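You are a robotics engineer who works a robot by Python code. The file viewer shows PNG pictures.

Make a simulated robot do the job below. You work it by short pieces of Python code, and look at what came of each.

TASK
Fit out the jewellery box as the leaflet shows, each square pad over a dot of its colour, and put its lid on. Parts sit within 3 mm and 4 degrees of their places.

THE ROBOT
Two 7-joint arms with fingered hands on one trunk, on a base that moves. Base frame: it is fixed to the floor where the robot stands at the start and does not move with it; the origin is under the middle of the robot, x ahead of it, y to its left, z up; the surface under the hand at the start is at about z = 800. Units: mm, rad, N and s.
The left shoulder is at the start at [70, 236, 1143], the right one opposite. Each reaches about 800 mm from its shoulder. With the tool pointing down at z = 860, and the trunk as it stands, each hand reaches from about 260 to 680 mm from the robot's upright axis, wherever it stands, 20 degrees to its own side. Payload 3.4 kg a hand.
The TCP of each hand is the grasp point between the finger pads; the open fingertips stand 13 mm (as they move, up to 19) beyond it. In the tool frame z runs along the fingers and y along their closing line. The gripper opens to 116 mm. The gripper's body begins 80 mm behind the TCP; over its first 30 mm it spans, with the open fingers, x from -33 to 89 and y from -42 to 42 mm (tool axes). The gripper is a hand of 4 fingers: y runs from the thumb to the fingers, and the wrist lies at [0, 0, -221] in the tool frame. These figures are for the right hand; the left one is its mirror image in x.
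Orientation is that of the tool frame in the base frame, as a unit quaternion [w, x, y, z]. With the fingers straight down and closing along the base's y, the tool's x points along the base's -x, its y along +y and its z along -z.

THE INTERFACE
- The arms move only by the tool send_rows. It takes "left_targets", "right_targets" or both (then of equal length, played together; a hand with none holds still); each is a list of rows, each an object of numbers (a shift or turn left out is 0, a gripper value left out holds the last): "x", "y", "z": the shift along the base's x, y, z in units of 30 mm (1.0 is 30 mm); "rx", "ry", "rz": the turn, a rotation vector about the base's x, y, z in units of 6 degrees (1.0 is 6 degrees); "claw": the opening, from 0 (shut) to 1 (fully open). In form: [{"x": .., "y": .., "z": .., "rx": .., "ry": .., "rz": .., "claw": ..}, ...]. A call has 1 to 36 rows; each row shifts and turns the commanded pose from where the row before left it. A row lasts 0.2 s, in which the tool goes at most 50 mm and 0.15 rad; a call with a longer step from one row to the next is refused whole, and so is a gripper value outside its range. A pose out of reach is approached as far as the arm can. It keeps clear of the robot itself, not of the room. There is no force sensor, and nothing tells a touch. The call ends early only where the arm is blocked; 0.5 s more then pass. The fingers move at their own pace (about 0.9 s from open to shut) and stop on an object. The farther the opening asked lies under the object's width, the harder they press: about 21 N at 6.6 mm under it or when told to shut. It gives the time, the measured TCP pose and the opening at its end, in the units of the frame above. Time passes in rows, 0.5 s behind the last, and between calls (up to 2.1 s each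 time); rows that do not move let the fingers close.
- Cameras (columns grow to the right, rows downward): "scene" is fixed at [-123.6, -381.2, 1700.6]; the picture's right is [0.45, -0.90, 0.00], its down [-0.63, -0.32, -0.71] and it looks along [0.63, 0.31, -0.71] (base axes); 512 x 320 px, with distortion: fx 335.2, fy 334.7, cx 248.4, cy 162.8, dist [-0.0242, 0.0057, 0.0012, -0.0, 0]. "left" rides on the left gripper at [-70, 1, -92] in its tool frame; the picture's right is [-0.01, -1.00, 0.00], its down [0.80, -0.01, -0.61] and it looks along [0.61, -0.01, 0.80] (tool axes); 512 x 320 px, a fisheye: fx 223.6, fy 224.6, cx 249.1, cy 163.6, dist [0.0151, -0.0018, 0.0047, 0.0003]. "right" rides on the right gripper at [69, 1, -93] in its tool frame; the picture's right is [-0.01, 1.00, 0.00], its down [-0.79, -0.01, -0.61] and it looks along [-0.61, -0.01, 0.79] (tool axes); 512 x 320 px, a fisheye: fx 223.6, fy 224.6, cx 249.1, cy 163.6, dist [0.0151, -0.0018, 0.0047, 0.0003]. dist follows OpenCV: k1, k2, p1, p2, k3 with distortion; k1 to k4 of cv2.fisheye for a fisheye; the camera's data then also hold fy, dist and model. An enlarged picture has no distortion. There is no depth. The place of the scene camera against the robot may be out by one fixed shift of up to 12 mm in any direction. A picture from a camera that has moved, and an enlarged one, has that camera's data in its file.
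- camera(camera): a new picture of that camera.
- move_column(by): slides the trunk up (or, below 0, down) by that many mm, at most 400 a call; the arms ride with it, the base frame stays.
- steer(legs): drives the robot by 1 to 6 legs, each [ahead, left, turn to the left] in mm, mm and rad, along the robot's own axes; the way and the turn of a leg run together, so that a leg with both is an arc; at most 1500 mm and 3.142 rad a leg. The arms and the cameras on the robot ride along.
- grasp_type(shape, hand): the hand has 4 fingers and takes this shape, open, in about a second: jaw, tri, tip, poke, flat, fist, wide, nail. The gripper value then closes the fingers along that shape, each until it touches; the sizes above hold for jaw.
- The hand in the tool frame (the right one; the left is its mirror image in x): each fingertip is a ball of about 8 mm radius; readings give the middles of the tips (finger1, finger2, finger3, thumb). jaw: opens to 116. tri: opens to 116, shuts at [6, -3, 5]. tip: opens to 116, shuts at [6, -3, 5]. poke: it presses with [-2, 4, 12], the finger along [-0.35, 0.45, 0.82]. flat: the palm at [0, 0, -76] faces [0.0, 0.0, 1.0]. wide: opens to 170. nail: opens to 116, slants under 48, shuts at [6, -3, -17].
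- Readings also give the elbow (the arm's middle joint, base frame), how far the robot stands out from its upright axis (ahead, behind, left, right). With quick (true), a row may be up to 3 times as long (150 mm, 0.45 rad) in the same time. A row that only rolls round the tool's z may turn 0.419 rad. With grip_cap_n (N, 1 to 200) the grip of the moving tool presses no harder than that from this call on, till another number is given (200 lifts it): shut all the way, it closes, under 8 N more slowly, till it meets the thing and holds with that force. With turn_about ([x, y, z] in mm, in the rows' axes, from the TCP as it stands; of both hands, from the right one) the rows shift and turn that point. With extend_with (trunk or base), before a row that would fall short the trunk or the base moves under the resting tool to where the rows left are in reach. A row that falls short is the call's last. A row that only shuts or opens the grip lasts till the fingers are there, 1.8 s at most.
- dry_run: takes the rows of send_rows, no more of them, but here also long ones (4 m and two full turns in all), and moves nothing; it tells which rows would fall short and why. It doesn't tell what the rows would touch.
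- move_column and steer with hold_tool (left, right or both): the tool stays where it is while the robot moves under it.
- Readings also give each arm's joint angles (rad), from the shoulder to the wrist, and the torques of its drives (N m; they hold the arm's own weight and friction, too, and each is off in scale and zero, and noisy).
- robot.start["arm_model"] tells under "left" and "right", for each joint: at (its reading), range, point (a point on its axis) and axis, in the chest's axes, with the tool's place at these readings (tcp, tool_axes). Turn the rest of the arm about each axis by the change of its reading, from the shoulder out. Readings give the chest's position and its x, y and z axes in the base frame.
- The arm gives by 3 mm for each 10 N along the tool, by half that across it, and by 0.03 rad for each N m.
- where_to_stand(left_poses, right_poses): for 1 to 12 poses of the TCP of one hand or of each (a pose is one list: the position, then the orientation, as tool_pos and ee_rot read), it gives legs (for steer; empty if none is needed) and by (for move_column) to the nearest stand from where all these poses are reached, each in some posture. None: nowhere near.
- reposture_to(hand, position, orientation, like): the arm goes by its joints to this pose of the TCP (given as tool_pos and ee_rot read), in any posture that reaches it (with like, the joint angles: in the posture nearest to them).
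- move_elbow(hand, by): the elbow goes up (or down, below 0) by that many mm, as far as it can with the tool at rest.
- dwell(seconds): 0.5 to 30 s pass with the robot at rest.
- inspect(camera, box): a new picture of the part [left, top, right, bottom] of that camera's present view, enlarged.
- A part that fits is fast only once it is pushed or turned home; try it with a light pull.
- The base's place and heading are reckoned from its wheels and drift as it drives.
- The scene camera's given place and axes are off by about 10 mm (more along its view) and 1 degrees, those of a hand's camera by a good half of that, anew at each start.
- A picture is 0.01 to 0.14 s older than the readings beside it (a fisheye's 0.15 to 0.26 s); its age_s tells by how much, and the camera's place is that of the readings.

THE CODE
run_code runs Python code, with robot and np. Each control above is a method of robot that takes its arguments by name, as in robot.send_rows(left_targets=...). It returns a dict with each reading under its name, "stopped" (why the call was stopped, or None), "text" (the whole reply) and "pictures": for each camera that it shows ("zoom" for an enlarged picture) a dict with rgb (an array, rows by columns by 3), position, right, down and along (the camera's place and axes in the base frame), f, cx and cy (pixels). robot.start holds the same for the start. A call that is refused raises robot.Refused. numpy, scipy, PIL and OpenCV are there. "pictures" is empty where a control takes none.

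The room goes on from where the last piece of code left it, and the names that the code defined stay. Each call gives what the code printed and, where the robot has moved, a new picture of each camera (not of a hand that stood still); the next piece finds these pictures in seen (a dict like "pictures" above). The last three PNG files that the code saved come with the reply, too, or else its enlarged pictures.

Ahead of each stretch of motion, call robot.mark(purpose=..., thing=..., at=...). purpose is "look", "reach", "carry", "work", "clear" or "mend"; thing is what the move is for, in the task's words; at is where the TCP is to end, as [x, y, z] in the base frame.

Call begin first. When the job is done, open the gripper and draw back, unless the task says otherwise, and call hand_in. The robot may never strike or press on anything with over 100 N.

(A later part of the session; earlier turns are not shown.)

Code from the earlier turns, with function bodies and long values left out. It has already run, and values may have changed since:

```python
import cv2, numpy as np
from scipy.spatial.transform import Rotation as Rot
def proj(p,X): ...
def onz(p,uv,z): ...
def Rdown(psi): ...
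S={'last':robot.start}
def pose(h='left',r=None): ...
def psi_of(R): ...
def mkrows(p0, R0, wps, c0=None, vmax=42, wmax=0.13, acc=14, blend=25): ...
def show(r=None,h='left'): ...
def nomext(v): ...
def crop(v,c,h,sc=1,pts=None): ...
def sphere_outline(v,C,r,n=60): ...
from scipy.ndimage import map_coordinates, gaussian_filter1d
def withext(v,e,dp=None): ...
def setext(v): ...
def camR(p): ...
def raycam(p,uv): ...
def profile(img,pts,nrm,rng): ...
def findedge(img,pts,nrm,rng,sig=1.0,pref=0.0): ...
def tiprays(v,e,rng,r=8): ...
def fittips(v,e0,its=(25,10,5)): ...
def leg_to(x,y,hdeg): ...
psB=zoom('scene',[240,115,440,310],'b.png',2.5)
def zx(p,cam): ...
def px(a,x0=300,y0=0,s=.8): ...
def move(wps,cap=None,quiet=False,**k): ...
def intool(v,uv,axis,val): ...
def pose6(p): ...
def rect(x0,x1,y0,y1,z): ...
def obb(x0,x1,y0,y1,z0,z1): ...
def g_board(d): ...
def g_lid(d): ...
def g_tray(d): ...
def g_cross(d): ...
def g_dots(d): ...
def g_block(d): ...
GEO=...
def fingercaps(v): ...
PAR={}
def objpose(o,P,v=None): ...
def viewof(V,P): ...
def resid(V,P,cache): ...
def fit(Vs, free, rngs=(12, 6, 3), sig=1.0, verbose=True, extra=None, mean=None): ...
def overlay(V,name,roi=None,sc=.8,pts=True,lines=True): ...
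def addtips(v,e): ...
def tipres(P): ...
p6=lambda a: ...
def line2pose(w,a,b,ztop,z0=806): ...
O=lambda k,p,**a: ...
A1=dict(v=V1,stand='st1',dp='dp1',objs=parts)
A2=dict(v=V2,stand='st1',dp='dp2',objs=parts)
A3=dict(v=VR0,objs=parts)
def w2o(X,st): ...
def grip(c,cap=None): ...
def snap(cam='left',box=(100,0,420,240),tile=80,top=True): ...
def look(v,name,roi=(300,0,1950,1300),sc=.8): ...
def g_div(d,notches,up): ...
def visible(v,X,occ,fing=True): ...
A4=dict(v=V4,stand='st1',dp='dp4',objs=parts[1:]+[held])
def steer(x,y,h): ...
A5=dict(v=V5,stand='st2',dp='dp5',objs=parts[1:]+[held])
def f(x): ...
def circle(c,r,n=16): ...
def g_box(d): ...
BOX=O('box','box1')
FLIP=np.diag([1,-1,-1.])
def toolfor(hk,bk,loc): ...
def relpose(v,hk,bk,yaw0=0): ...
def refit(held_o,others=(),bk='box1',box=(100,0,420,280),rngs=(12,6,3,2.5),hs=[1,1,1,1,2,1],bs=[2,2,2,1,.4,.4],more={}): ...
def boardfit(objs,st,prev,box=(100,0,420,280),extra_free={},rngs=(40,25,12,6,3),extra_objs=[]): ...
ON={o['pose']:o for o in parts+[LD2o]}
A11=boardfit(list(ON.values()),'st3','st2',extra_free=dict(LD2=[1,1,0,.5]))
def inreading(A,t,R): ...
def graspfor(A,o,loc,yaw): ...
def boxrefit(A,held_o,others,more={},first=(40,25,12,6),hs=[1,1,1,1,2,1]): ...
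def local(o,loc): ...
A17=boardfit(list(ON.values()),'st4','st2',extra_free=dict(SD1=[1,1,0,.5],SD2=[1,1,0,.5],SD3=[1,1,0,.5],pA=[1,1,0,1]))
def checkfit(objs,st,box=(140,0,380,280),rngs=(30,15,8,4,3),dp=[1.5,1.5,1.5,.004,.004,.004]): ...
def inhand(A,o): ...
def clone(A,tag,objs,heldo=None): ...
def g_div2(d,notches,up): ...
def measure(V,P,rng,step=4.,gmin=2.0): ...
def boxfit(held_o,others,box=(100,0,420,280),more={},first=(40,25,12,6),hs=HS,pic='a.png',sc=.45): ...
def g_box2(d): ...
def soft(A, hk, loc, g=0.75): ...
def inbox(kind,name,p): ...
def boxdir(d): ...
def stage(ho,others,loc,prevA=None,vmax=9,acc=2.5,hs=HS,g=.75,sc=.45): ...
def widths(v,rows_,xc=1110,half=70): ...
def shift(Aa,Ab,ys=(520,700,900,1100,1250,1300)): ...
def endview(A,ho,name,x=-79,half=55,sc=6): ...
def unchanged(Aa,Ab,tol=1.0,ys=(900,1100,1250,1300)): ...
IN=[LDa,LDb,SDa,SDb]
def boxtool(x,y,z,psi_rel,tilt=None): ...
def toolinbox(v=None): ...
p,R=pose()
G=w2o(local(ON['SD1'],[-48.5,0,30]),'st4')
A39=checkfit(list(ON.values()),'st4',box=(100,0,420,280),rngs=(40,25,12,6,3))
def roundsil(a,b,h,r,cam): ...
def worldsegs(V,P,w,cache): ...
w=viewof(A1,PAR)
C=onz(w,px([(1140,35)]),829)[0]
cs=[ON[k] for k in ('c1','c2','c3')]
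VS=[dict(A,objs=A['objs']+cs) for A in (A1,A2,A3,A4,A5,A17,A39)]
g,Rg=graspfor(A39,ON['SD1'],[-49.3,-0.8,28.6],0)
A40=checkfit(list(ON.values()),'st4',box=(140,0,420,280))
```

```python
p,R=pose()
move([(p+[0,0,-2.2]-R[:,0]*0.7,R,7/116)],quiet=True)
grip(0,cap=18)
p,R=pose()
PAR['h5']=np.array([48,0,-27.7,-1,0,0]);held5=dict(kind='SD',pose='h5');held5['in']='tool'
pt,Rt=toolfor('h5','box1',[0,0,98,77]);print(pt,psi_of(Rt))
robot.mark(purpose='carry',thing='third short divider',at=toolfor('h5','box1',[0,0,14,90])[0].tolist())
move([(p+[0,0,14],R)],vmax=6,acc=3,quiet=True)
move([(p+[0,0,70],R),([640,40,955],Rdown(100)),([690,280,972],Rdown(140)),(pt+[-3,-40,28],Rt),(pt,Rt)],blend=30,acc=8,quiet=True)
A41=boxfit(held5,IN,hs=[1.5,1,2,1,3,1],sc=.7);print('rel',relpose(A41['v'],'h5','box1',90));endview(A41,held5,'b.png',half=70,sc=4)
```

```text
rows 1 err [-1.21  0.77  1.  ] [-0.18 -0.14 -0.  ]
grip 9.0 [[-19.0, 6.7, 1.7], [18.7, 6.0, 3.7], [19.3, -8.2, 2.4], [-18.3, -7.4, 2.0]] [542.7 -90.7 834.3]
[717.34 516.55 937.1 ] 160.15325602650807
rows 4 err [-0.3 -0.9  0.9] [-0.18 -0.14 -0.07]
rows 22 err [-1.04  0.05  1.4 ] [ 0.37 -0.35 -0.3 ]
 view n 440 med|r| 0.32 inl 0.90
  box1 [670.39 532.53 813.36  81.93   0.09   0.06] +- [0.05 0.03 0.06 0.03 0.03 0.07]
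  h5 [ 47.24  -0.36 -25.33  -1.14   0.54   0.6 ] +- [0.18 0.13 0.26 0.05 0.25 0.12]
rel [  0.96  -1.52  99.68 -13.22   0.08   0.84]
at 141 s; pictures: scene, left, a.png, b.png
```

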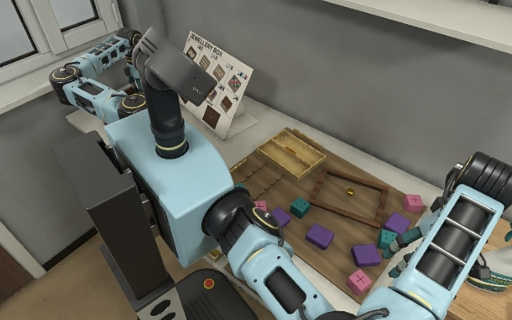

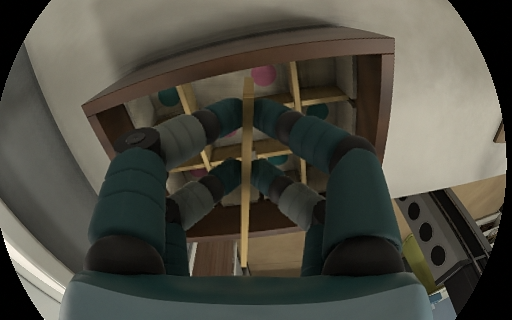

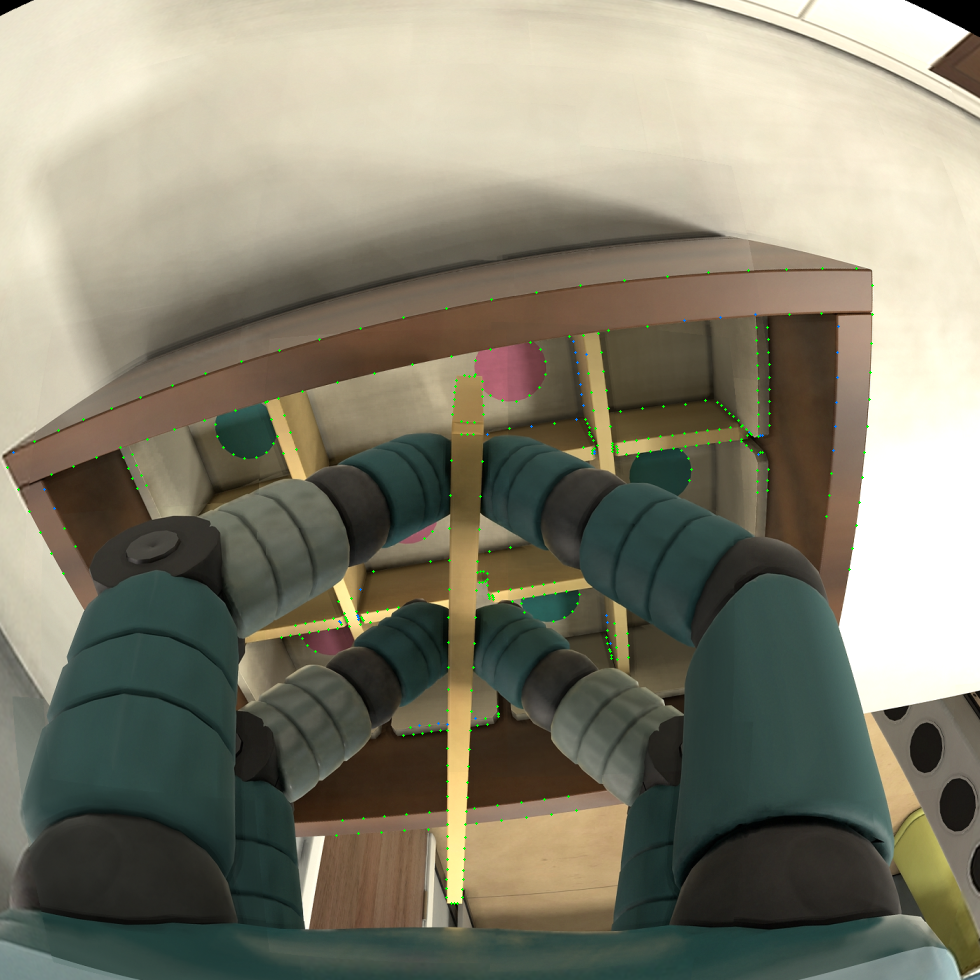

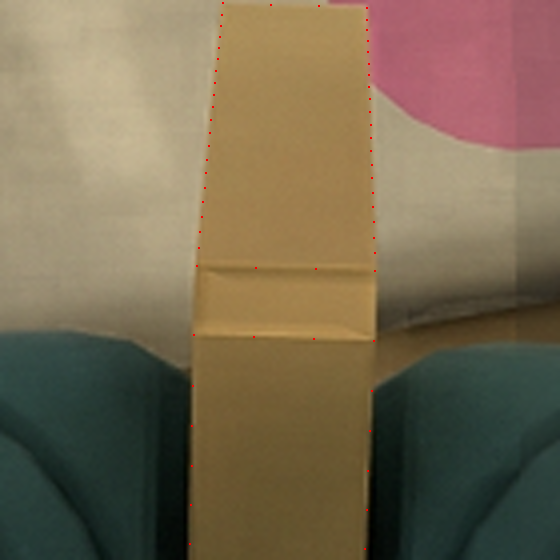

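```python
def same(h0,h1): 
    d=np.array(h1)-h0;print('in-hand change',d);return abs(d[5])<1.2 and abs(d[0])<1 and abs(d[2])<1.5
def farend(A,ho):
    # picture row of the divider's far end: a direct sign of any slip
    w=viewof(A,PAR);t,R=objpose(ho,PAR,w);c=proj(w,t+R@np.array([PAR[ho['kind']][0]/2,0,PAR[ho['kind']][2]-1.5]))[0];x=int(round(c[0]));y=int(c[1])
    pr=A['v']['rgb'][y-45:min(y+45,1325),x-4:x+5].astype(float).mean(1);g=np.linalg.norm(gaussian_filter1d(pr,1,axis=0,order=1),axis=1);i=g.argmax();return y-45+i,round(g[i],1),round(c[1],1)
print(farend(A41,held5));h0=PAR['h5'].copy()
move([toolfor('h5','box1',[0,-.2,91,77]),toolfor('h5','box1',[0,-.2,80,77])],vmax=5,acc=3,blend=2,quiet=True)
A42=boxfit(held5,IN,hs=[1,1,1,1,2,1]);r=relpose(A42['v'],'h5','box1',90);print('REL',r,farend(A42,held5))
if same(h0,PAR['h5']):
    y=0.25*r[1]
    move([toolfor('h5','box1',[0,y,74,82]),toolfor('h5','box1',[0,y,70,90])],vmax=5,acc=3,wmax=.04,blend=1,quiet=True)
    A43=boxfit(held5,IN,hs=[1,1,1,1,2,1],sc=.6);r=relpose(A43['v'],'h5','box1',90);print('REL',r,farend(A43,held5));same(h0,PAR['h5'])
```

```text
(np.int64(1290), np.float64(130.0), np.float64(1287.6))
rows 5 err [ 0.38 -0.23 -2.13] [-0.2   0.27  0.01]
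 view n 395 med|r| 0.32 inl 0.94
  box1 [670.   532.72 810.81  82.04   0.2    0.03] +- [0.04 0.03 0.05 0.04 0.03 0.08]
  h5 [ 47.1   -0.37 -25.18  -1.15   0.54   0.68] +- [0.18 0.13 0.25 0.05 0.24 0.12]
REL [ -0.4   -0.89  80.72 -13.12   0.28   0.02] (np.int64(1290), np.float64(116.7), np.float64(1287.5))
in-hand change [-0.14 -0.02  0.15 -0.01 -0.01  0.08]
rows 7 err [ 0.54 -0.88  1.04] [-0.   -0.04  0.15]
 view n 331 med|r| 0.43 inl 0.93
  box1 [670.69 532.73 813.17  82.6    0.16   0.06] +- [0.04 0.03 0.04 0.04 0.03 0.08]
  h5 [ 46.97  -0.37 -24.6   -1.15   0.45   0.4 ] +- [0.49 0.31 0.55 0.06 0.6  0.28]
REL [-1.06 -0.42 69.22 -0.4  -0.12 -0.28] (np.int64(1294), np.float64(57.3), np.float64(1290.7))
in-hand change [-0.28 -0.01  0.73 -0.   -0.09 -0.2 ]
at 144 s; pictures: scene, left, a.png
```

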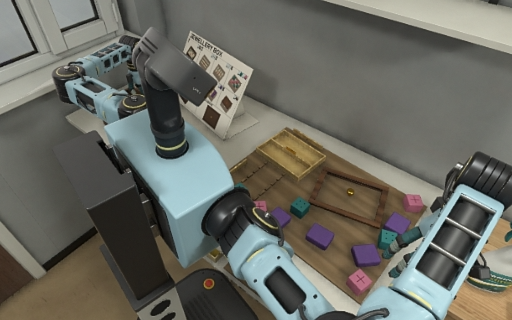

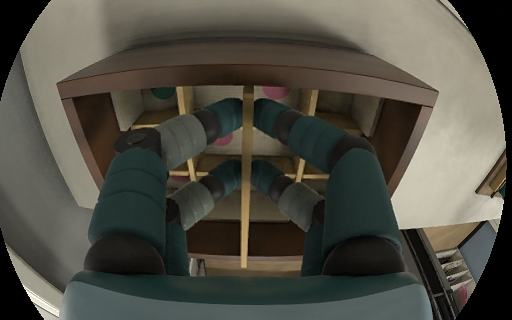

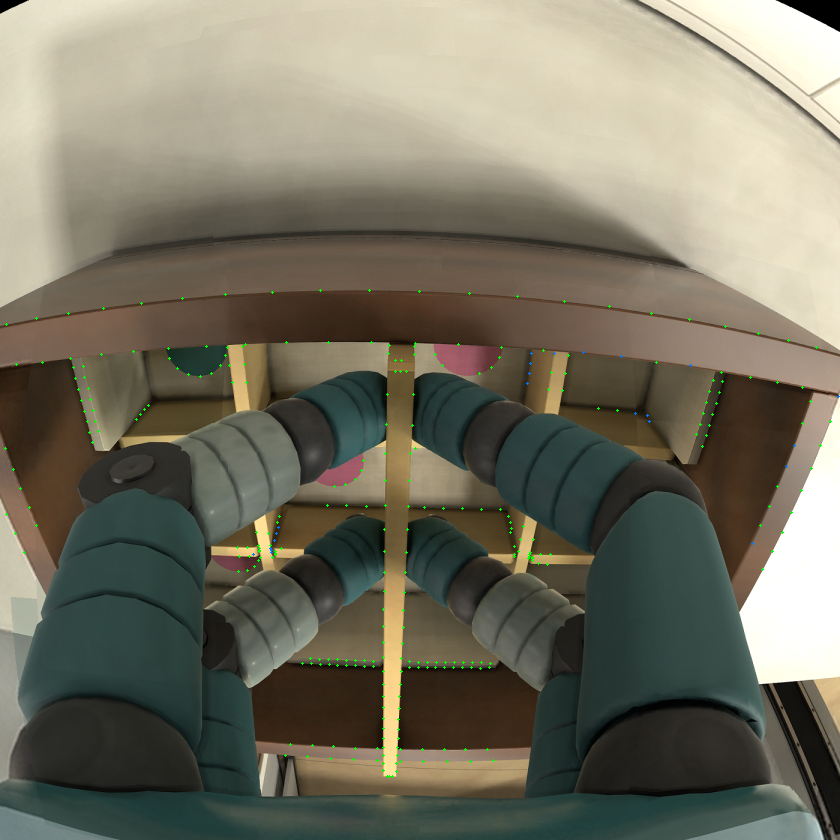

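```python
HS4=[.5,.7,1,1,1.5,1]
f0=farend(A43,held5)[0]
A44,r=stage(held5,IN,[0,0.15,47,90],A43,vmax=6,acc=2,hs=HS4,g=.9);f1=farend(A44,held5);print(f1)
if abs(f1[0]-f0)<9 and abs(r[0])+abs(np.radians(r[3]))*79<2:
    robot.mark(purpose='work',thing='third short divider',at=toolfor('h5','box1',[0,0,16.5,90])[0].tolist())
    A45,r=stage(held5,IN,[0,0,37,90],A44,vmax=3,acc=1.5,hs=HS4,g=.9,sc=.6);f2=farend(A45,held5);print(f2)
    if abs(f2[0]-f0)<9:
        A46,r=stage(held5,IN,[0,0,17,90],A45,vmax=5,acc=2,hs=HS4,sc=.6);print(farend(A46,held5),S['last']['left_joint torques'])
```

```text
rows 6 err [ 2.21  1.75 -0.39] [0.14 0.24 0.1 ]
 view n 281 med|r| 0.31 inl 0.91
  box1 [672.6  533.34 811.83  81.96   0.2    0.09] +- [0.05 0.03 0.04 0.04 0.03 0.06]
  h5 [ 47.31  -0.34 -23.96  -1.15   0.51   1.04] +- [0.41 0.52 0.45 0.06 0.99 0.23]
REL [ 0.95  0.44 48.8   0.69 -0.09  0.4 ]
(np.int64(1294), np.float64(86.1), np.float64(1290.9))
rows 6 err [-1.41 -0.69 -0.2 ] [-0.19 -0.24  0.04]
 view n 271 med|r| 0.30 inl 0.85
  box1 [670.98 532.53 810.65  81.82   0.26   0.27] +- [0.05 0.03 0.04 0.04 0.02 0.05]
  h5 [ 47.3   -0.35 -24.25  -1.17   0.51   0.85] +- [0.49 0.52 0.65 0.07 1.   0.6 ]
REL [ 0.04 -0.22 37.48  0.23 -0.03  0.17]
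(np.int64(1294), np.float64(76.3), np.float64(1290.7))
rows 6 err [1.44 1.63 2.78] [ 0.22 -0.37 -0.17]
 view n 264 med|r| 0.48 inl 0.85
  box1 [672.22 534.11 812.81  82.04  -0.07   0.12] +- [0.05 0.04 0.04 0.05 0.02 0.05]
  h5 [ 47.28  -0.26 -24.34  -0.91   0.31   0.82] +- [0.49 0.52 0.69 0.08 1.   0.63]
REL [ 0.29 -0.5  17.25 -0.06 -0.33  0.02]
(np.int64(1293), np.float64(59.5), np.float64(1290.4)) [-0.05, -0.24, 4.28, -0.01, 0.23, -0.28, -0.05]
at 148 s; pictures: scene, left, a.png
```

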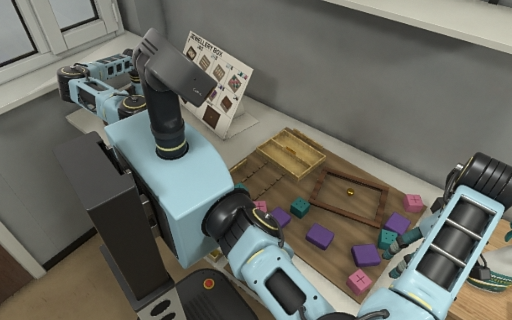

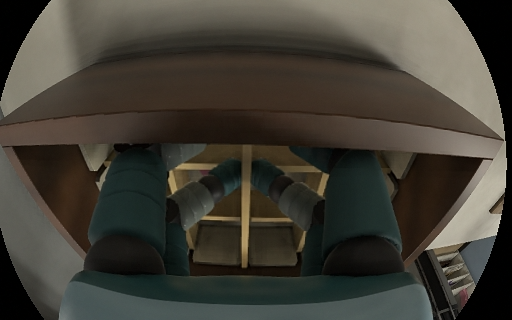

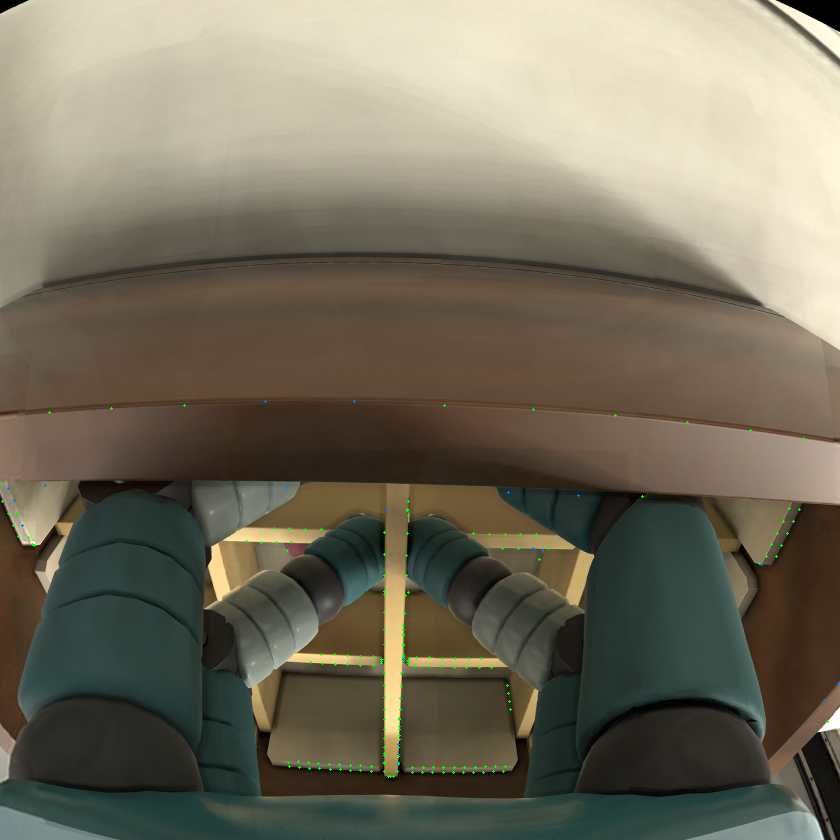

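```python
SDc=inbox('SD','SDc',[0,0,0,90,0,0]);del ON['SD1']
grip(17/116)
p,R=pose()
move([(p+boxdir([0,4,12]),R),(p+boxdir([0,38,28]),R)],vmax=14,acc=6,blend=6,quiet=True)
A47=boxfit(None,IN,sc=.7,pic=None);IN=IN+[SDc];A47['objs']=[BOX]+IN
def heightof(A,o,zs=(0,4,8,12,16)):
    k=o['pose'];p0=PAR[k].copy();i=A['objs'].index(o);best=[]
    for z in zs:
        PAR[k]=p0.copy();PAR[k][2]=z;fit([A],{k:[.3,.3,3,.15,.5,1.5]},rngs=(8,5,3),verbose=False)
        r=resid(A,PAR,{})[A['obs']['ob']==i];best.append((np.sum(np.abs(r)<1),PAR[k].copy()));print(z,len(r),best[-1])
    PAR[k]=max(best,key=lambda b:b[0])[1]
heightof(A47,SDc);overlay(A47,'a.png',roi=(550,300,1700,1400),sc=.9,pts=False)
```

```text
grip 15.8 [[-19.5, 11.3, 2.4], [18.5, 10.1, 2.5], [18.9, -9.7, 2.0], [-18.1, -12.7, 2.9]] [720.3 528.  853.3]
rows 6 err [-1.47 -1.46 -3.2 ] [ 0.11 -0.12 -0.  ]
 view n 666 med|r| 0.49 inl 0.90
  box1 [670.01 533.91 812.59  81.94   0.15   0.05] +- [0.02 0.02 0.03 0.01 0.02 0.03]
0 60 (np.int64(58), array([ 0.06, -0.17, -0.69, 90.02,  0.15, -0.47]))
4 59 (np.int64(53), array([ 0.05, -0.11,  2.39, 90.01,  0.1 , -0.55]))
8 56 (np.int64(47), array([-0.01, -0.07,  5.09, 90.06,  0.11, -0.55]))
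12 55 (np.int64(31), array([-0.01, -0.06,  8.01, 90.05,  0.03, -0.5 ]))
16 58 (np.int64(32), array([-0.12, -0.05, 12.74, 90.03, -0.12, -0.4 ]))
at 151 s; pictures: scene, left, a.png
```

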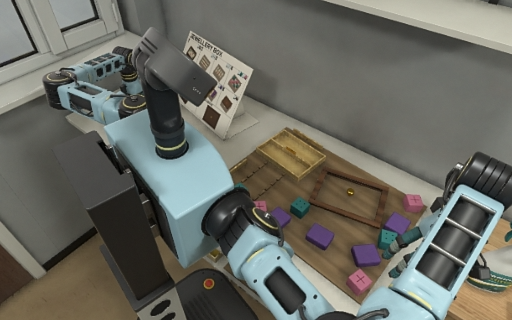

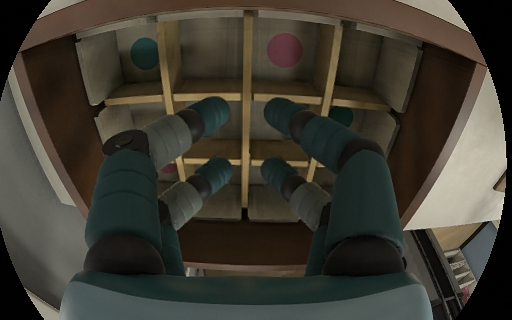

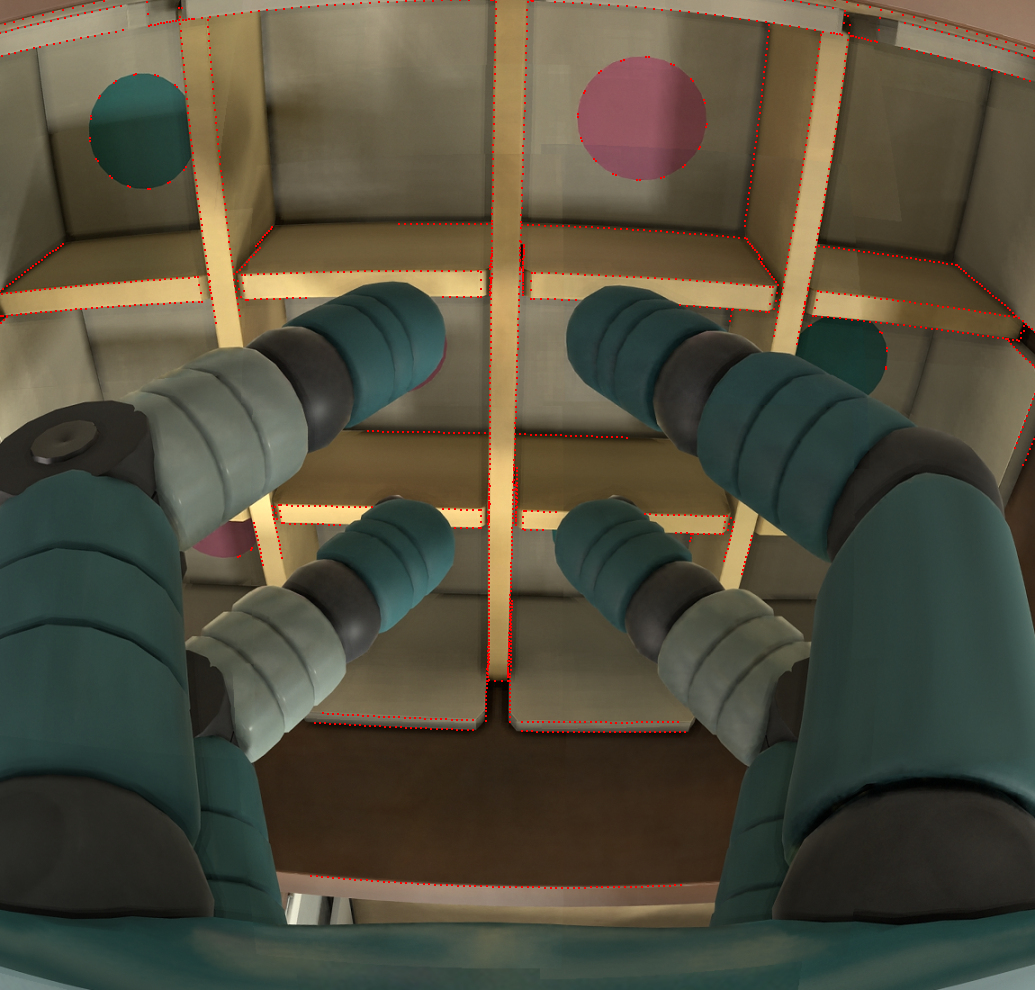

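```python
PAR['SDc']=np.array([0,0,0,90,0,0.]);PAR['LDa']=np.array([-.1,-26,0,0,0,0.]);PAR['LDb']=np.array([-.1,25.8,0,0,0,0.])
fit([A47],dict(LDa=[.4,.4,0,.2,1,0],LDb=[.4,.4,0,.2,1,0],SDa=[.4,.4,0,.2,1,0],SDb=[.4,.4,0,.2,1,0],SDc=[.4,.4,0,.2,1,0]),rngs=(4,3))
# the last pad and cushion
w=viewof(A11,PAR);q=px([(516,899),(496,891),(538,908),(537,889),(495,910)],300,0,.7);X=onz(w,q,850.6);print(X);d=X[2]-X[1]
PAR['pF']=np.array([X[0,0],X[0,1],805.3,np.degrees(np.arctan2(d[1],d[0]))]);o=O('pink','pF');o['in']='brd';ON['pF']=o
E=onz(psB,np.array([(822,447),(862,398),(926,436)])/2.5,836);print(np.linalg.norm(np.diff(E,axis=0),axis=1),np.degrees(np.arctan2(*(E[1]-E[0])[1::-1])))
PAR['c4']=np.array([625,-524,805.3,np.degrees(np.arctan2(*(E[1]-E[0])[1::-1]))]);o=O('cush','c4');o['in']='brd';ON['c4']=o
VS=[dict(A,objs=[o for o in A['objs'] if o['kind']!='cush']+[ON[k] for k in ('c1','c2','c3','c4','pF')]) for A in (A1,A2,A4,A5,A11)]
fit(VS,dict(c4=[6,6,0,8],pF=[4,4,0,8]),rngs=(25,15,8,5,3));overlay(VS[0],'a.png',roi=(1450,0,1950,450),sc=1.2,pts=False);overlay(VS[4],'b.png',roi=(250,950,1250,1350),sc=1,pts=False)
def fingerpts(open_,n=8):
    out=[]
    for sx in (-19,19):
        for sy in (-1,1):
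            o_=open_[0 if sx<0 else 1] if np.ndim(open_) else open_
            tp=np.array([sx,sy*(o_/2+8),4.5]);B=np.array([sx,sy*30,-76.]);d=tp-B;D=np.linalg.norm(d);d=d/D;a=(44**2-47**2+D*D)/(2*D);h=np.sqrt(max(44**2-a*a,0))
            nn=np.array([0,sy,0.]);nn-=d*(nn@d);nn/=np.linalg.norm(nn);K=B+a*d+h*nn
            for s in np.linspace(0,1,n): out.append(np.r_[tp+s*(K-tp),8+3.2*s])
            for s in np.linspace(0,1,n)[1:]: out.append(np.r_[K+s*(B-K),11.5+1.5*s])
    return np.array(out)
def solids(objs):
    L=[]
    for o in objs:
        t,R=objpose(o,PAR);k=o['kind']
        if k=='cush': a,b,h,r=PAR['cushd'];L.append((o['pose'],t,R,np.array([0,0,h/2]),np.array([a,b,h])/2-r,r))
        elif k in ('pink','teal'): L.append((o['pose'],t,R,np.array([0,0,20.5]),np.array([22.7,22.7,20.5])-3,3))
        else: L+=[(o['pose'],t,R,c,h,0) for c,h in GEO[k](PAR[k])[1]]
    return L
def clearance(p,R,open_,objs):
    F=fingerpts(open_);X=F[:,:3]@R.T+p;best={}
    for n,t,Ro,c,h,r in solids(objs):
        d=(np.linalg.norm(np.maximum(np.abs((X-t)@Ro-c)-h,0),axis=1)-r-F[:,3]).min();best[n]=min(best.get(n,99),d)
    return {k:round(float(v),1) for k,v in best.items() if v<12}
def padgrasp(o,k,depth=6.5):
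    t,R=objpose(o,PAR);Rg=R@Rot.from_euler('z',90*k,degrees=True).as_matrix()@FLIP;return t+[0,0,41-depth+4.5]-19*Rg[:,0],Rg
for n in ('pA','pB','pC','pD','pE','pF'):
    for k in range(4):
        g,Rg=padgrasp(ON[n],k);print(n,k,round(psi_of(Rg)),clearance(g,Rg,56,[o for m,o in ON.items() if m!=n]))
```

```text
view n 745 med|r| 0.33 inl 0.89
  LDa [ -0.1  -26.12   0.     0.07  -0.21   0.  ] +- [0.03 0.09 0.   0.03 0.18 0.  ]
  LDb [ 0.09 25.73  0.   -0.1   0.01  0.  ] +- [0.05 0.13 0.   0.09 0.26 0.  ]
  SDa [51.9  -0.09 -0.07 90.11 -0.31  0.  ] +- [0.28 0.22 0.   0.09 0.54 0.  ]
  SDb [-52.59   0.3    0.    89.91   0.66   0.  ] +- [0.11 0.16 0.   0.08 0.2  0.  ]
  SDc [-0.1  -0.41  0.   90.    0.44  0.  ] +- [0.14 0.07 0.   0.05 0.32 0.  ]
[[ 728.89 -552.27  850.6 ]
 [ 722.48 -542.49  850.6 ]
 [ 736.07 -563.96  850.6 ]
 [ 741.84 -544.42  850.6 ]
 [ 714.52 -562.02  850.6 ]]
[63.76 51.96] -17.7574377804585
 view n 1784 med|r| 0.34 inl 0.95
 view n 678 med|r| 0.29 inl 0.95
 view n 793 med|r| 0.38 inl 0.91
 view n 1082 med|r| 0.33 inl 0.94
 view n 558 med|r| 0.53 inl 0.84
  c4 [ 623.52 -520.93  805.3   -15.81] +- [0.13 0.17 0.   0.48]
  pF [ 728.74 -552.88  805.3   -67.14] +- [0.07 0.1  0.   0.33]
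pA 0 65 {}
pA 1 155 {}
pA 2 245 {}
pA 3 335 {}
pB 0 31 {'c1': -2.7}
pB 1 121 {'c1': -2.7}
pB 2 211 {'pA': 8.8, 'c1': 5.8}
pB 3 301 {'pA': 8.0, 'c1': 6.9}
pC 0 343 {'c1': 4.0}
pC 1 73 {'c1': 7.3}
pC 2 163 {}
pC 3 253 {'c1': 5.5}
pD 0 7 {'c3': -2.5}
pD 1 97 {'c4': -2.5}
pD 2 187 {'c4': -2.7}
pD 3 277 {'c3': -2.6, 'c4': 5.1}
pE 0 330 {}
pE 1 60 {}
pE 2 150 {'c3': 0.3}
pE 3 240 {'c3': 0.9}
pF 0 293 {}
pF 1 23 {}
pF 2 113 {}
pF 3 203 {}
at 151 s; pictures: a.png, b.png
```

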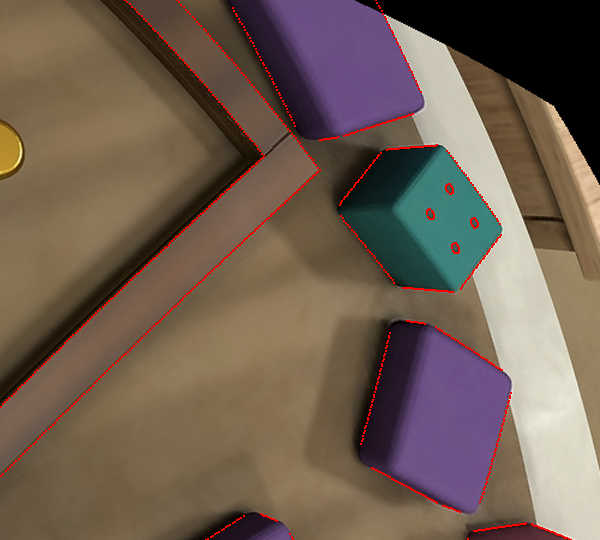

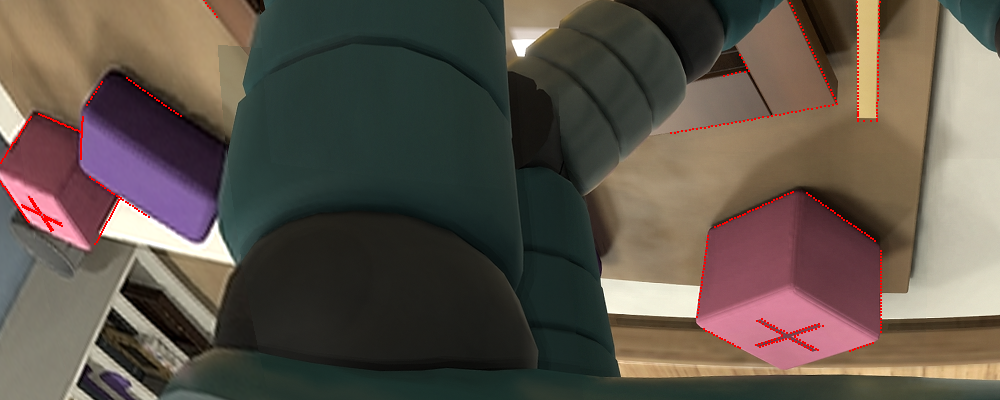

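```python
def o_pose(g,Rg,st):
    return w2o(g,st),Rot.from_euler('z',-PAR[st][2],degrees=True).as_matrix()@Rg
g,Rg=o_pose(*padgrasp(ON['pA'],1),'st4');p,R=pose()
robot.mark(purpose='reach',thing='first teal pad',at=g.tolist())
move([(p+[0,0,45],R),(p+[-5,-40,85],R),([655,280,965],Rdown(166),58/116),([600,40,935],Rdown(158)),(g+[0,0,42],Rg)],blend=25,acc=10)
A48=checkfit(list(ON.values()),'st4',box=(100,0,420,280),rngs=(40,25,12,6,3));print(inhand(A48,ON['pA']),S['last']['left_fingertips'])
overlay(A48,'a.png',roi=(450,0,1850,1400),sc=.6,lines=False)
```

```text
rows 20 err [-0.25 -0.91  1.13] [-0.04  0.36  0.29]
left pos [528.2 -38.1 891.7] psi 155.87 tilt [-0.36 -0.04] grip 57.8 stopped None
  q [1.405, 0.634, -1.541, 2.33, -1.712, 1.607, 0.12] elbow [662.3, 240.4, 1105.4] base [229.1, 19.7, -0.421] chest z 1143.7 t 156.6
 view n 307 med|r| 0.54 inl 0.85
  dp_68 [-1.42 -1.25  1.11  0.3  -0.34  0.05] +- [0.08 0.07 0.08 0.03 0.05 0.02]
[ 18.17  -2.43 -83.3  -90.35  -0.12   0.23] [[-19.1, 36.8, 4.2], [18.4, 36.6, 5.1], [18.9, -37.2, 5.0], [-18.1, -36.7, 5.6]]
at 157 s; pictures: scene, left, a.png
```

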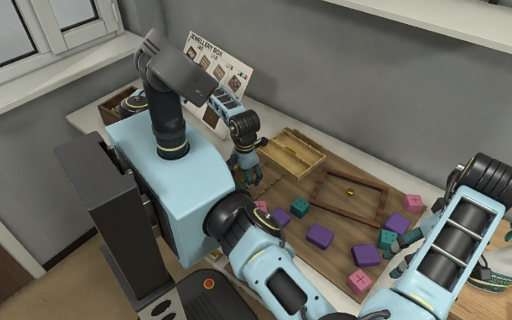

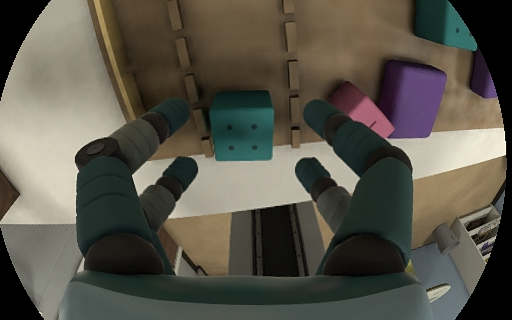

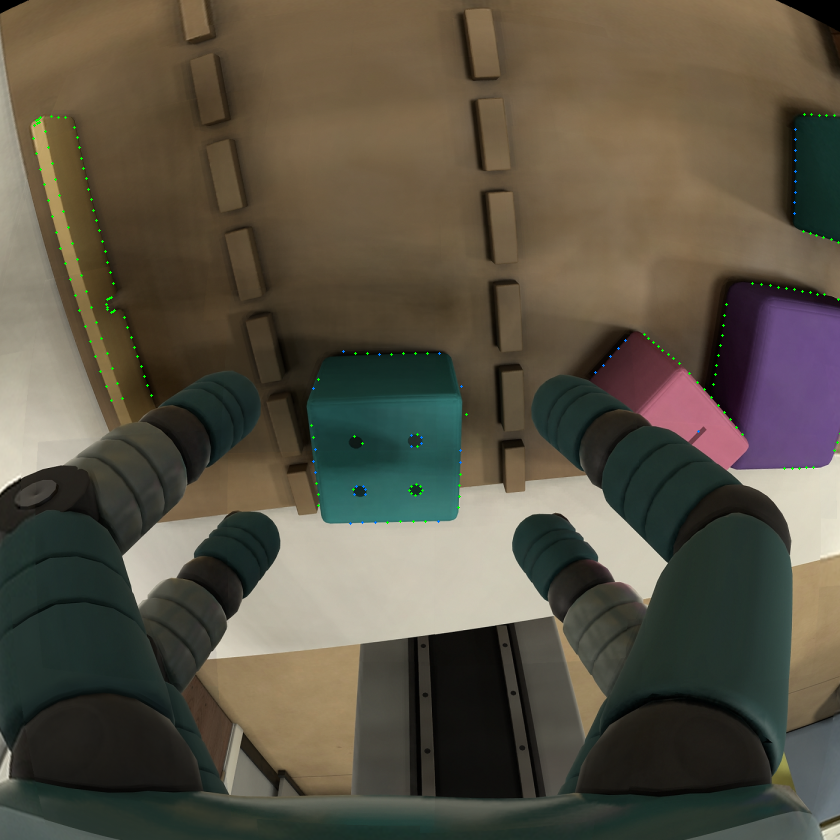

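```python
fit([A48],{'pA':[2,2,0,4],A48['dp']:[1.5,1.5,1.5,.004,.004,.004]},rngs=(12,8,5,3));print(inhand(A48,ON['pA']))
overlay(A48,'a.png',roi=(900,520,1300,920),sc=1.5,lines=False)
g,Rg=inreading(A48,*padgrasp(ON['pA'],1))
move([(g+[0,0,22],Rg),(g,Rg)],vmax=14,acc=6,blend=6,quiet=True)
A49=checkfit(list(ON.values()),'st4',box=(140,0,420,280));print(inhand(A49,ON['pA']));overlay(A49,'b.png',roi=(600,300,1700,1400),sc=.6,lines=False)
```

```text
view n 332 med|r| 0.31 inl 0.93
  pA [511.81 -27.83 805.3   67.6 ] +- [0.09 0.07 0.   0.15]
  dp_68 [-1.22 -0.89  1.03  0.21 -0.33  0.02] +- [0.1  0.09 0.08 0.04 0.05 0.02]
[ 18.49  -3.02 -83.2  -87.77  -0.09   0.15]
rows 5 err [-0.19  0.69  0.99] [ 0.03 -0.06 -0.12]
 view n 249 med|r| 0.46 inl 0.91
  dp_69 [ 0.58 -0.57  2.8   0.13 -0.19  0.03] +- [0.05 0.03 0.05 0.04 0.06 0.02]
[ 19.89   1.28 -41.76 -89.89  -0.06  -0.07]
at 158 s; pictures: scene, left, a.png, b.png
```

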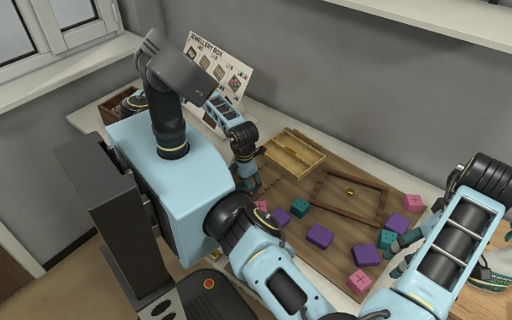

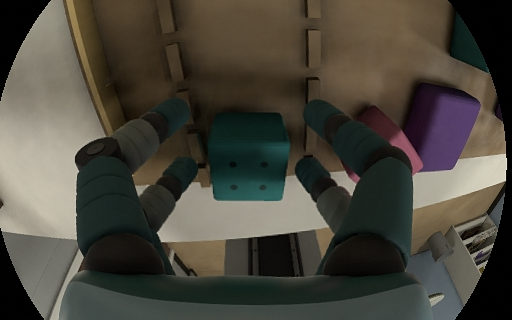

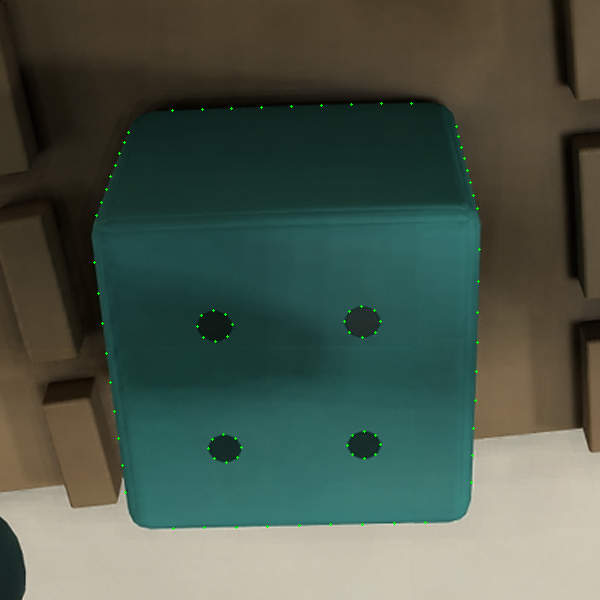

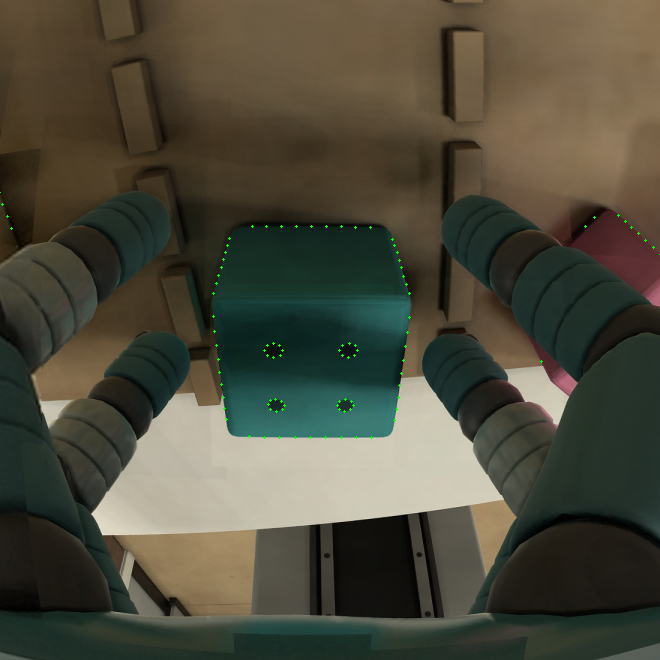

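```python
def nudge(d,claw=None):
    p,R=pose();move([(p+(R@FLIP)@np.array(d,float),R,claw)],quiet=True)
nudge([.8,1.1,-3.4],50/116)
grip(39/116,cap=12)
p,R=pose()
def heldobj(kind,name,p):
    o=dict(kind=kind,pose=name);o['in']='tool';PAR[name]=np.array(p,float);return o
hA=heldobj('teal','hA',[19,0,-38.7,0,0,0]);del ON['pA']
pt,Rt=toolfor('hA','box1',[-26,52-6,100,90]);print(pt,psi_of(Rt))
robot.mark(purpose='carry',thing='first teal pad',at=toolfor('hA','box1',[-26,52,5,90])[0].tolist())
move([(p+[0,0,60],R),([610,40,960],Rdown(160)),([660,280,982],Rdown(167)),(pt+[0,-40,26],Rt),(pt,Rt)],blend=30,acc=8)
HP=[2,1.5,2,3,3,4]
A50=boxfit(hA,IN,hs=HP,sc=.7);print('rel',relpose(A50['v'],'hA','box1',90),S['last']['left_fingertips'])
```

```text
rows 1 err [ 0.07 -1.87  1.19] [-0.2   0.16 -0.13]
grip 39.9 [[-18.9, 26.5, 4.7], [19.3, 30.2, 5.4], [19.3, -29.7, 5.2], [-20.0, -26.9, 4.4]] [528.7 -36.7 846.3]
[640.   512.02 951.38] 171.93539570932353
rows 21 err [ 2.3  -0.42 -3.88] [ 0.38 -0.06 -0.2 ]
left pos [642.3 511.6 947.5] psi 171.74 tilt [-0.09  0.35] grip 39.9 stopped None
  q [1.545, 2.285, -1.487, 1.847, -1.541, 1.63, -1.728] elbow [338.3, 478.0, 1149.8] base [229.1, 19.7, -0.421] chest z 1143.9 t 165.4
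 view n 1119 med|r| 0.30 inl 0.94
  box1 [671.22 532.04 812.57  81.95   0.22   0.04] +- [0.02 0.02 0.04 0.01 0.04 0.04]
  hA [ 17.87   0.11 -36.18   0.03   0.05   0.6 ] +- [0.1  0.1  0.1  0.15 0.16 0.14]
rel [-24.18  44.11  98.61  -0.19  -0.32   0.68] [[-19.6, 28.2, 3.6], [18.6, 27.8, 4.5], [18.7, -28.2, 5.1], [-19.3, -27.4, 5.4]]
at 165 s; pictures: scene, left, a.png
```

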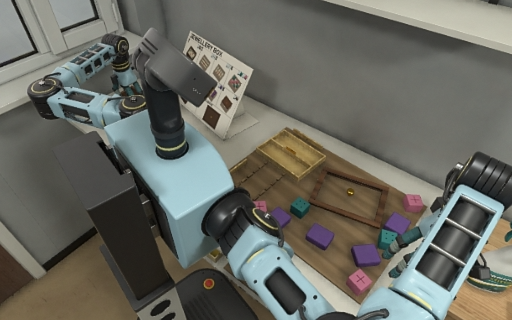

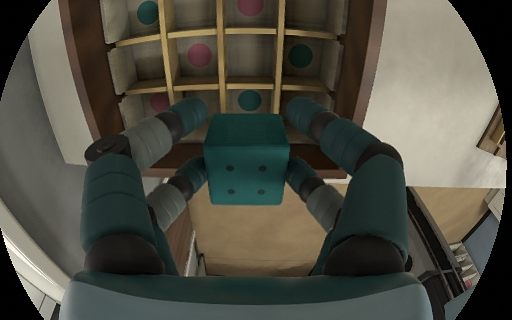

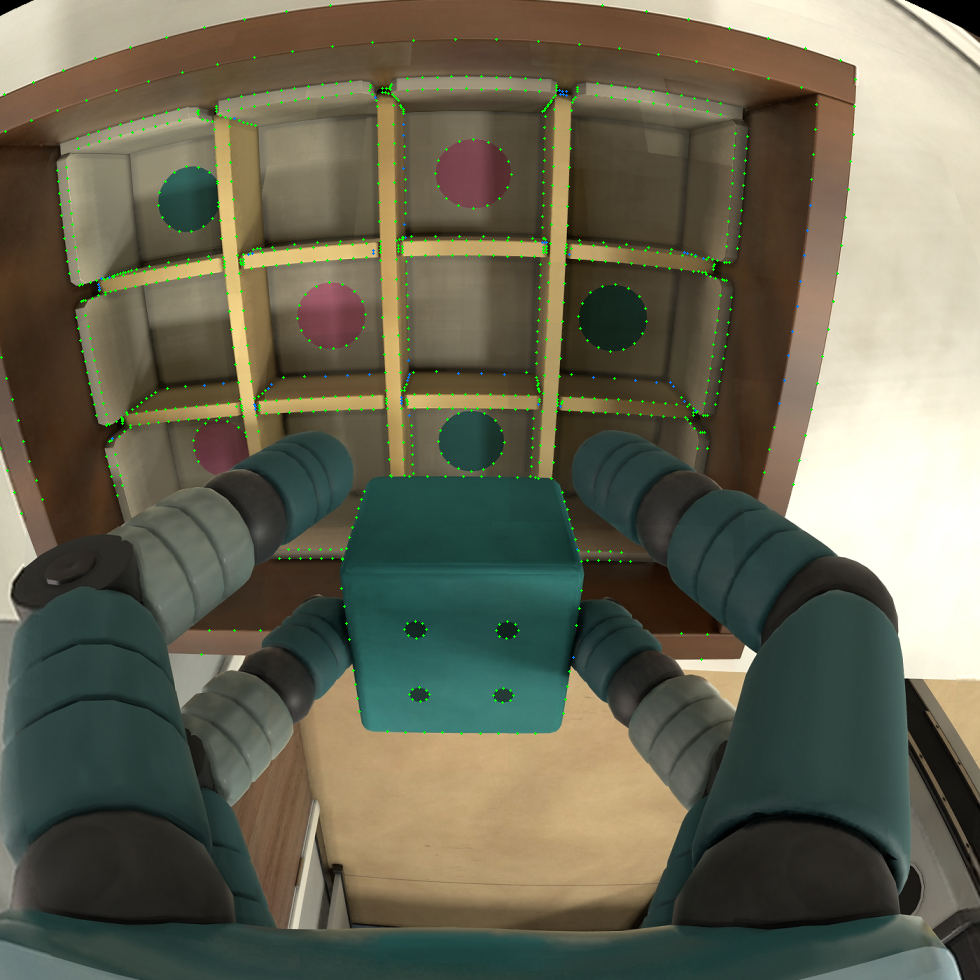

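```python
HP2=[1,1,1,2,2,3]
move([toolfor('hA','box1',[-26.2,49,70,90]),toolfor('hA','box1',[-26.2,51.0,47,90]),toolfor('hA','box1',[-26.2,51.5,33,90])],vmax=14,acc=3.5,blend=5,quiet=True)
A51=boxfit(hA,IN,hs=HP2);print('rel',relpose(A51['v'],'hA','box1',90))
```

```text
rows 8 err [1.   1.48 5.3 ] [ 0.04 -0.02  0.28]
 view n 966 med|r| 0.37 inl 0.91
  box1 [670.72 533.55 812.6   82.     0.13   0.05] +- [0.02 0.01 0.02 0.01 0.03 0.02]
  hA [ 21.51  -0.5  -34.82   0.01  -0.08  -7.26] +- [0.1  0.1  0.11 0.14 0.16 0.14]
rel [-25.47  53.62  39.74   0.23  -0.19  -7.93]
at 168 s; pictures: scene, left, a.png
```

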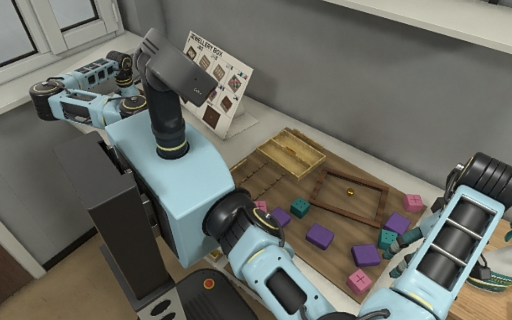

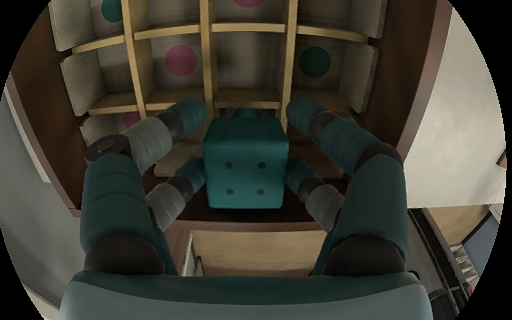

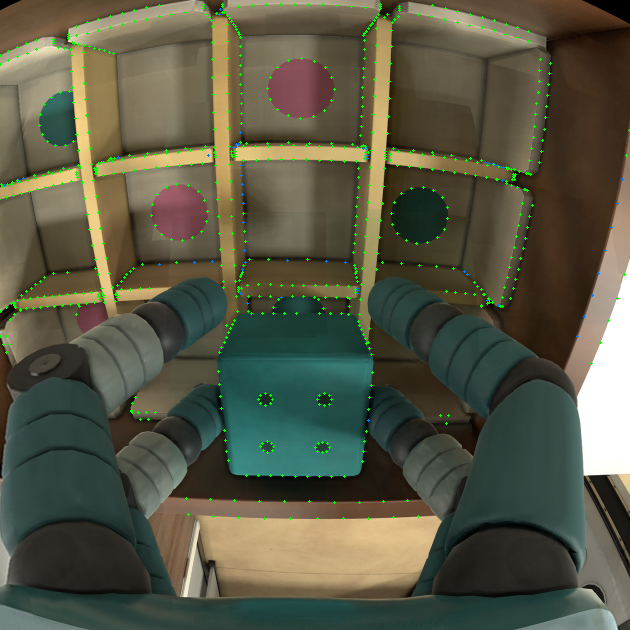

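```python
robot.mark(purpose='mend',thing='first teal pad',at=toolfor('hA','box1',[-26.2,51.2,32.5,90])[0].tolist())
move([toolfor('hA','box1',[-26,51.5,44,90,0,-6]),toolfor('hA','box1',[-26,50.3,44,90,0,0]),toolfor('hA','box1',[-26,50.6,36,90,0,0])],vmax=4,wmax=.03,acc=2,blend=1,quiet=True)
A52=boxfit(hA,IN,hs=HP2);print('rel',relpose(A52['v'],'hA','box1',90))
```

```text
rows 8 err [-3.49  0.11 -2.46] [-0.14  0.23 -0.28]
 view n 964 med|r| 0.41 inl 0.90
  box1 [669.78 533.3  813.5   81.94  -0.1    0.08] +- [0.02 0.01 0.03 0.01 0.03 0.02]
  hA [ 20.92   0.42 -34.75   0.22   0.02  -7.11] +- [0.1  0.1  0.11 0.14 0.16 0.14]
rel [-27.01  52.56  33.04  -0.01   0.27  -0.29]
at 169 s; pictures: scene, left, a.png
```

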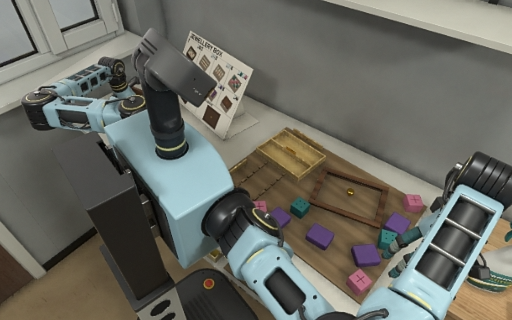

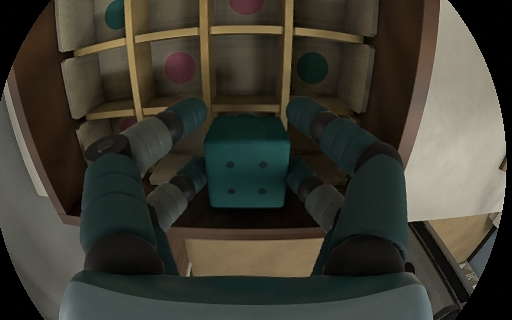

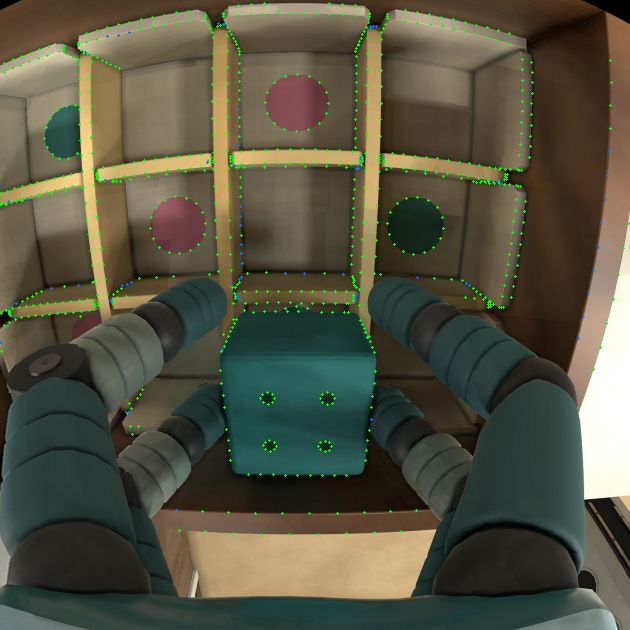

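```python
robot.mark(purpose='work',thing='first teal pad',at=toolfor('hA','box1',[-26.2,51.8,8,90])[0].tolist())
h0=PAR['hA'].copy()
move([toolfor('hA','box1',[-26.3,51.7,32,90]),toolfor('hA','box1',[-26.3,51.7,23,90])],vmax=2.5,acc=1,blend=.5,quiet=True)
A53=boxfit(hA,IN,hs=HP2);r=relpose(A53['v'],'hA','box1',90);print('rel',r)
if abs(PAR['hA'][5]-h0[5])<1.2 and r[2]<27:
    A54,r=stage(hA,IN,[-26.2,51.8,8,90],A53,vmax=4,acc=1.5,hs=HP2)
```

```text
rows 6 err [ 0.75  0.98 -2.14] [-0.04 -0.15  0.11]
 view n 915 med|r| 0.42 inl 0.92
  box1 [670.92 532.81 811.32  82.05   0.03   0.07] +- [0.02 0.01 0.02 0.01 0.03 0.02]
  hA [ 21.02   0.55 -34.71   0.2    0.32  -7.38] +- [0.09 0.1  0.11 0.14 0.15 0.14]
rel [-24.98  52.4   22.9   -0.02   0.32   0.01]
rows 6 err [0.81 0.04 0.2 ] [-0.24  0.02 -0.01]
 view n 827 med|r| 0.39 inl 0.92
  box1 [671.56 532.88 811.23  82.01   0.07   0.09] +- [0.01 0.01 0.02 0.01 0.03 0.02]
  hA [ 21.16   0.18 -34.42   0.18   0.34  -7.75] +- [0.16 0.14 0.11 0.15 0.21 0.21]
REL [-25.72  51.94   8.52   0.     0.33  -0.32]
at 173 s; pictures: scene, left, a.png
```

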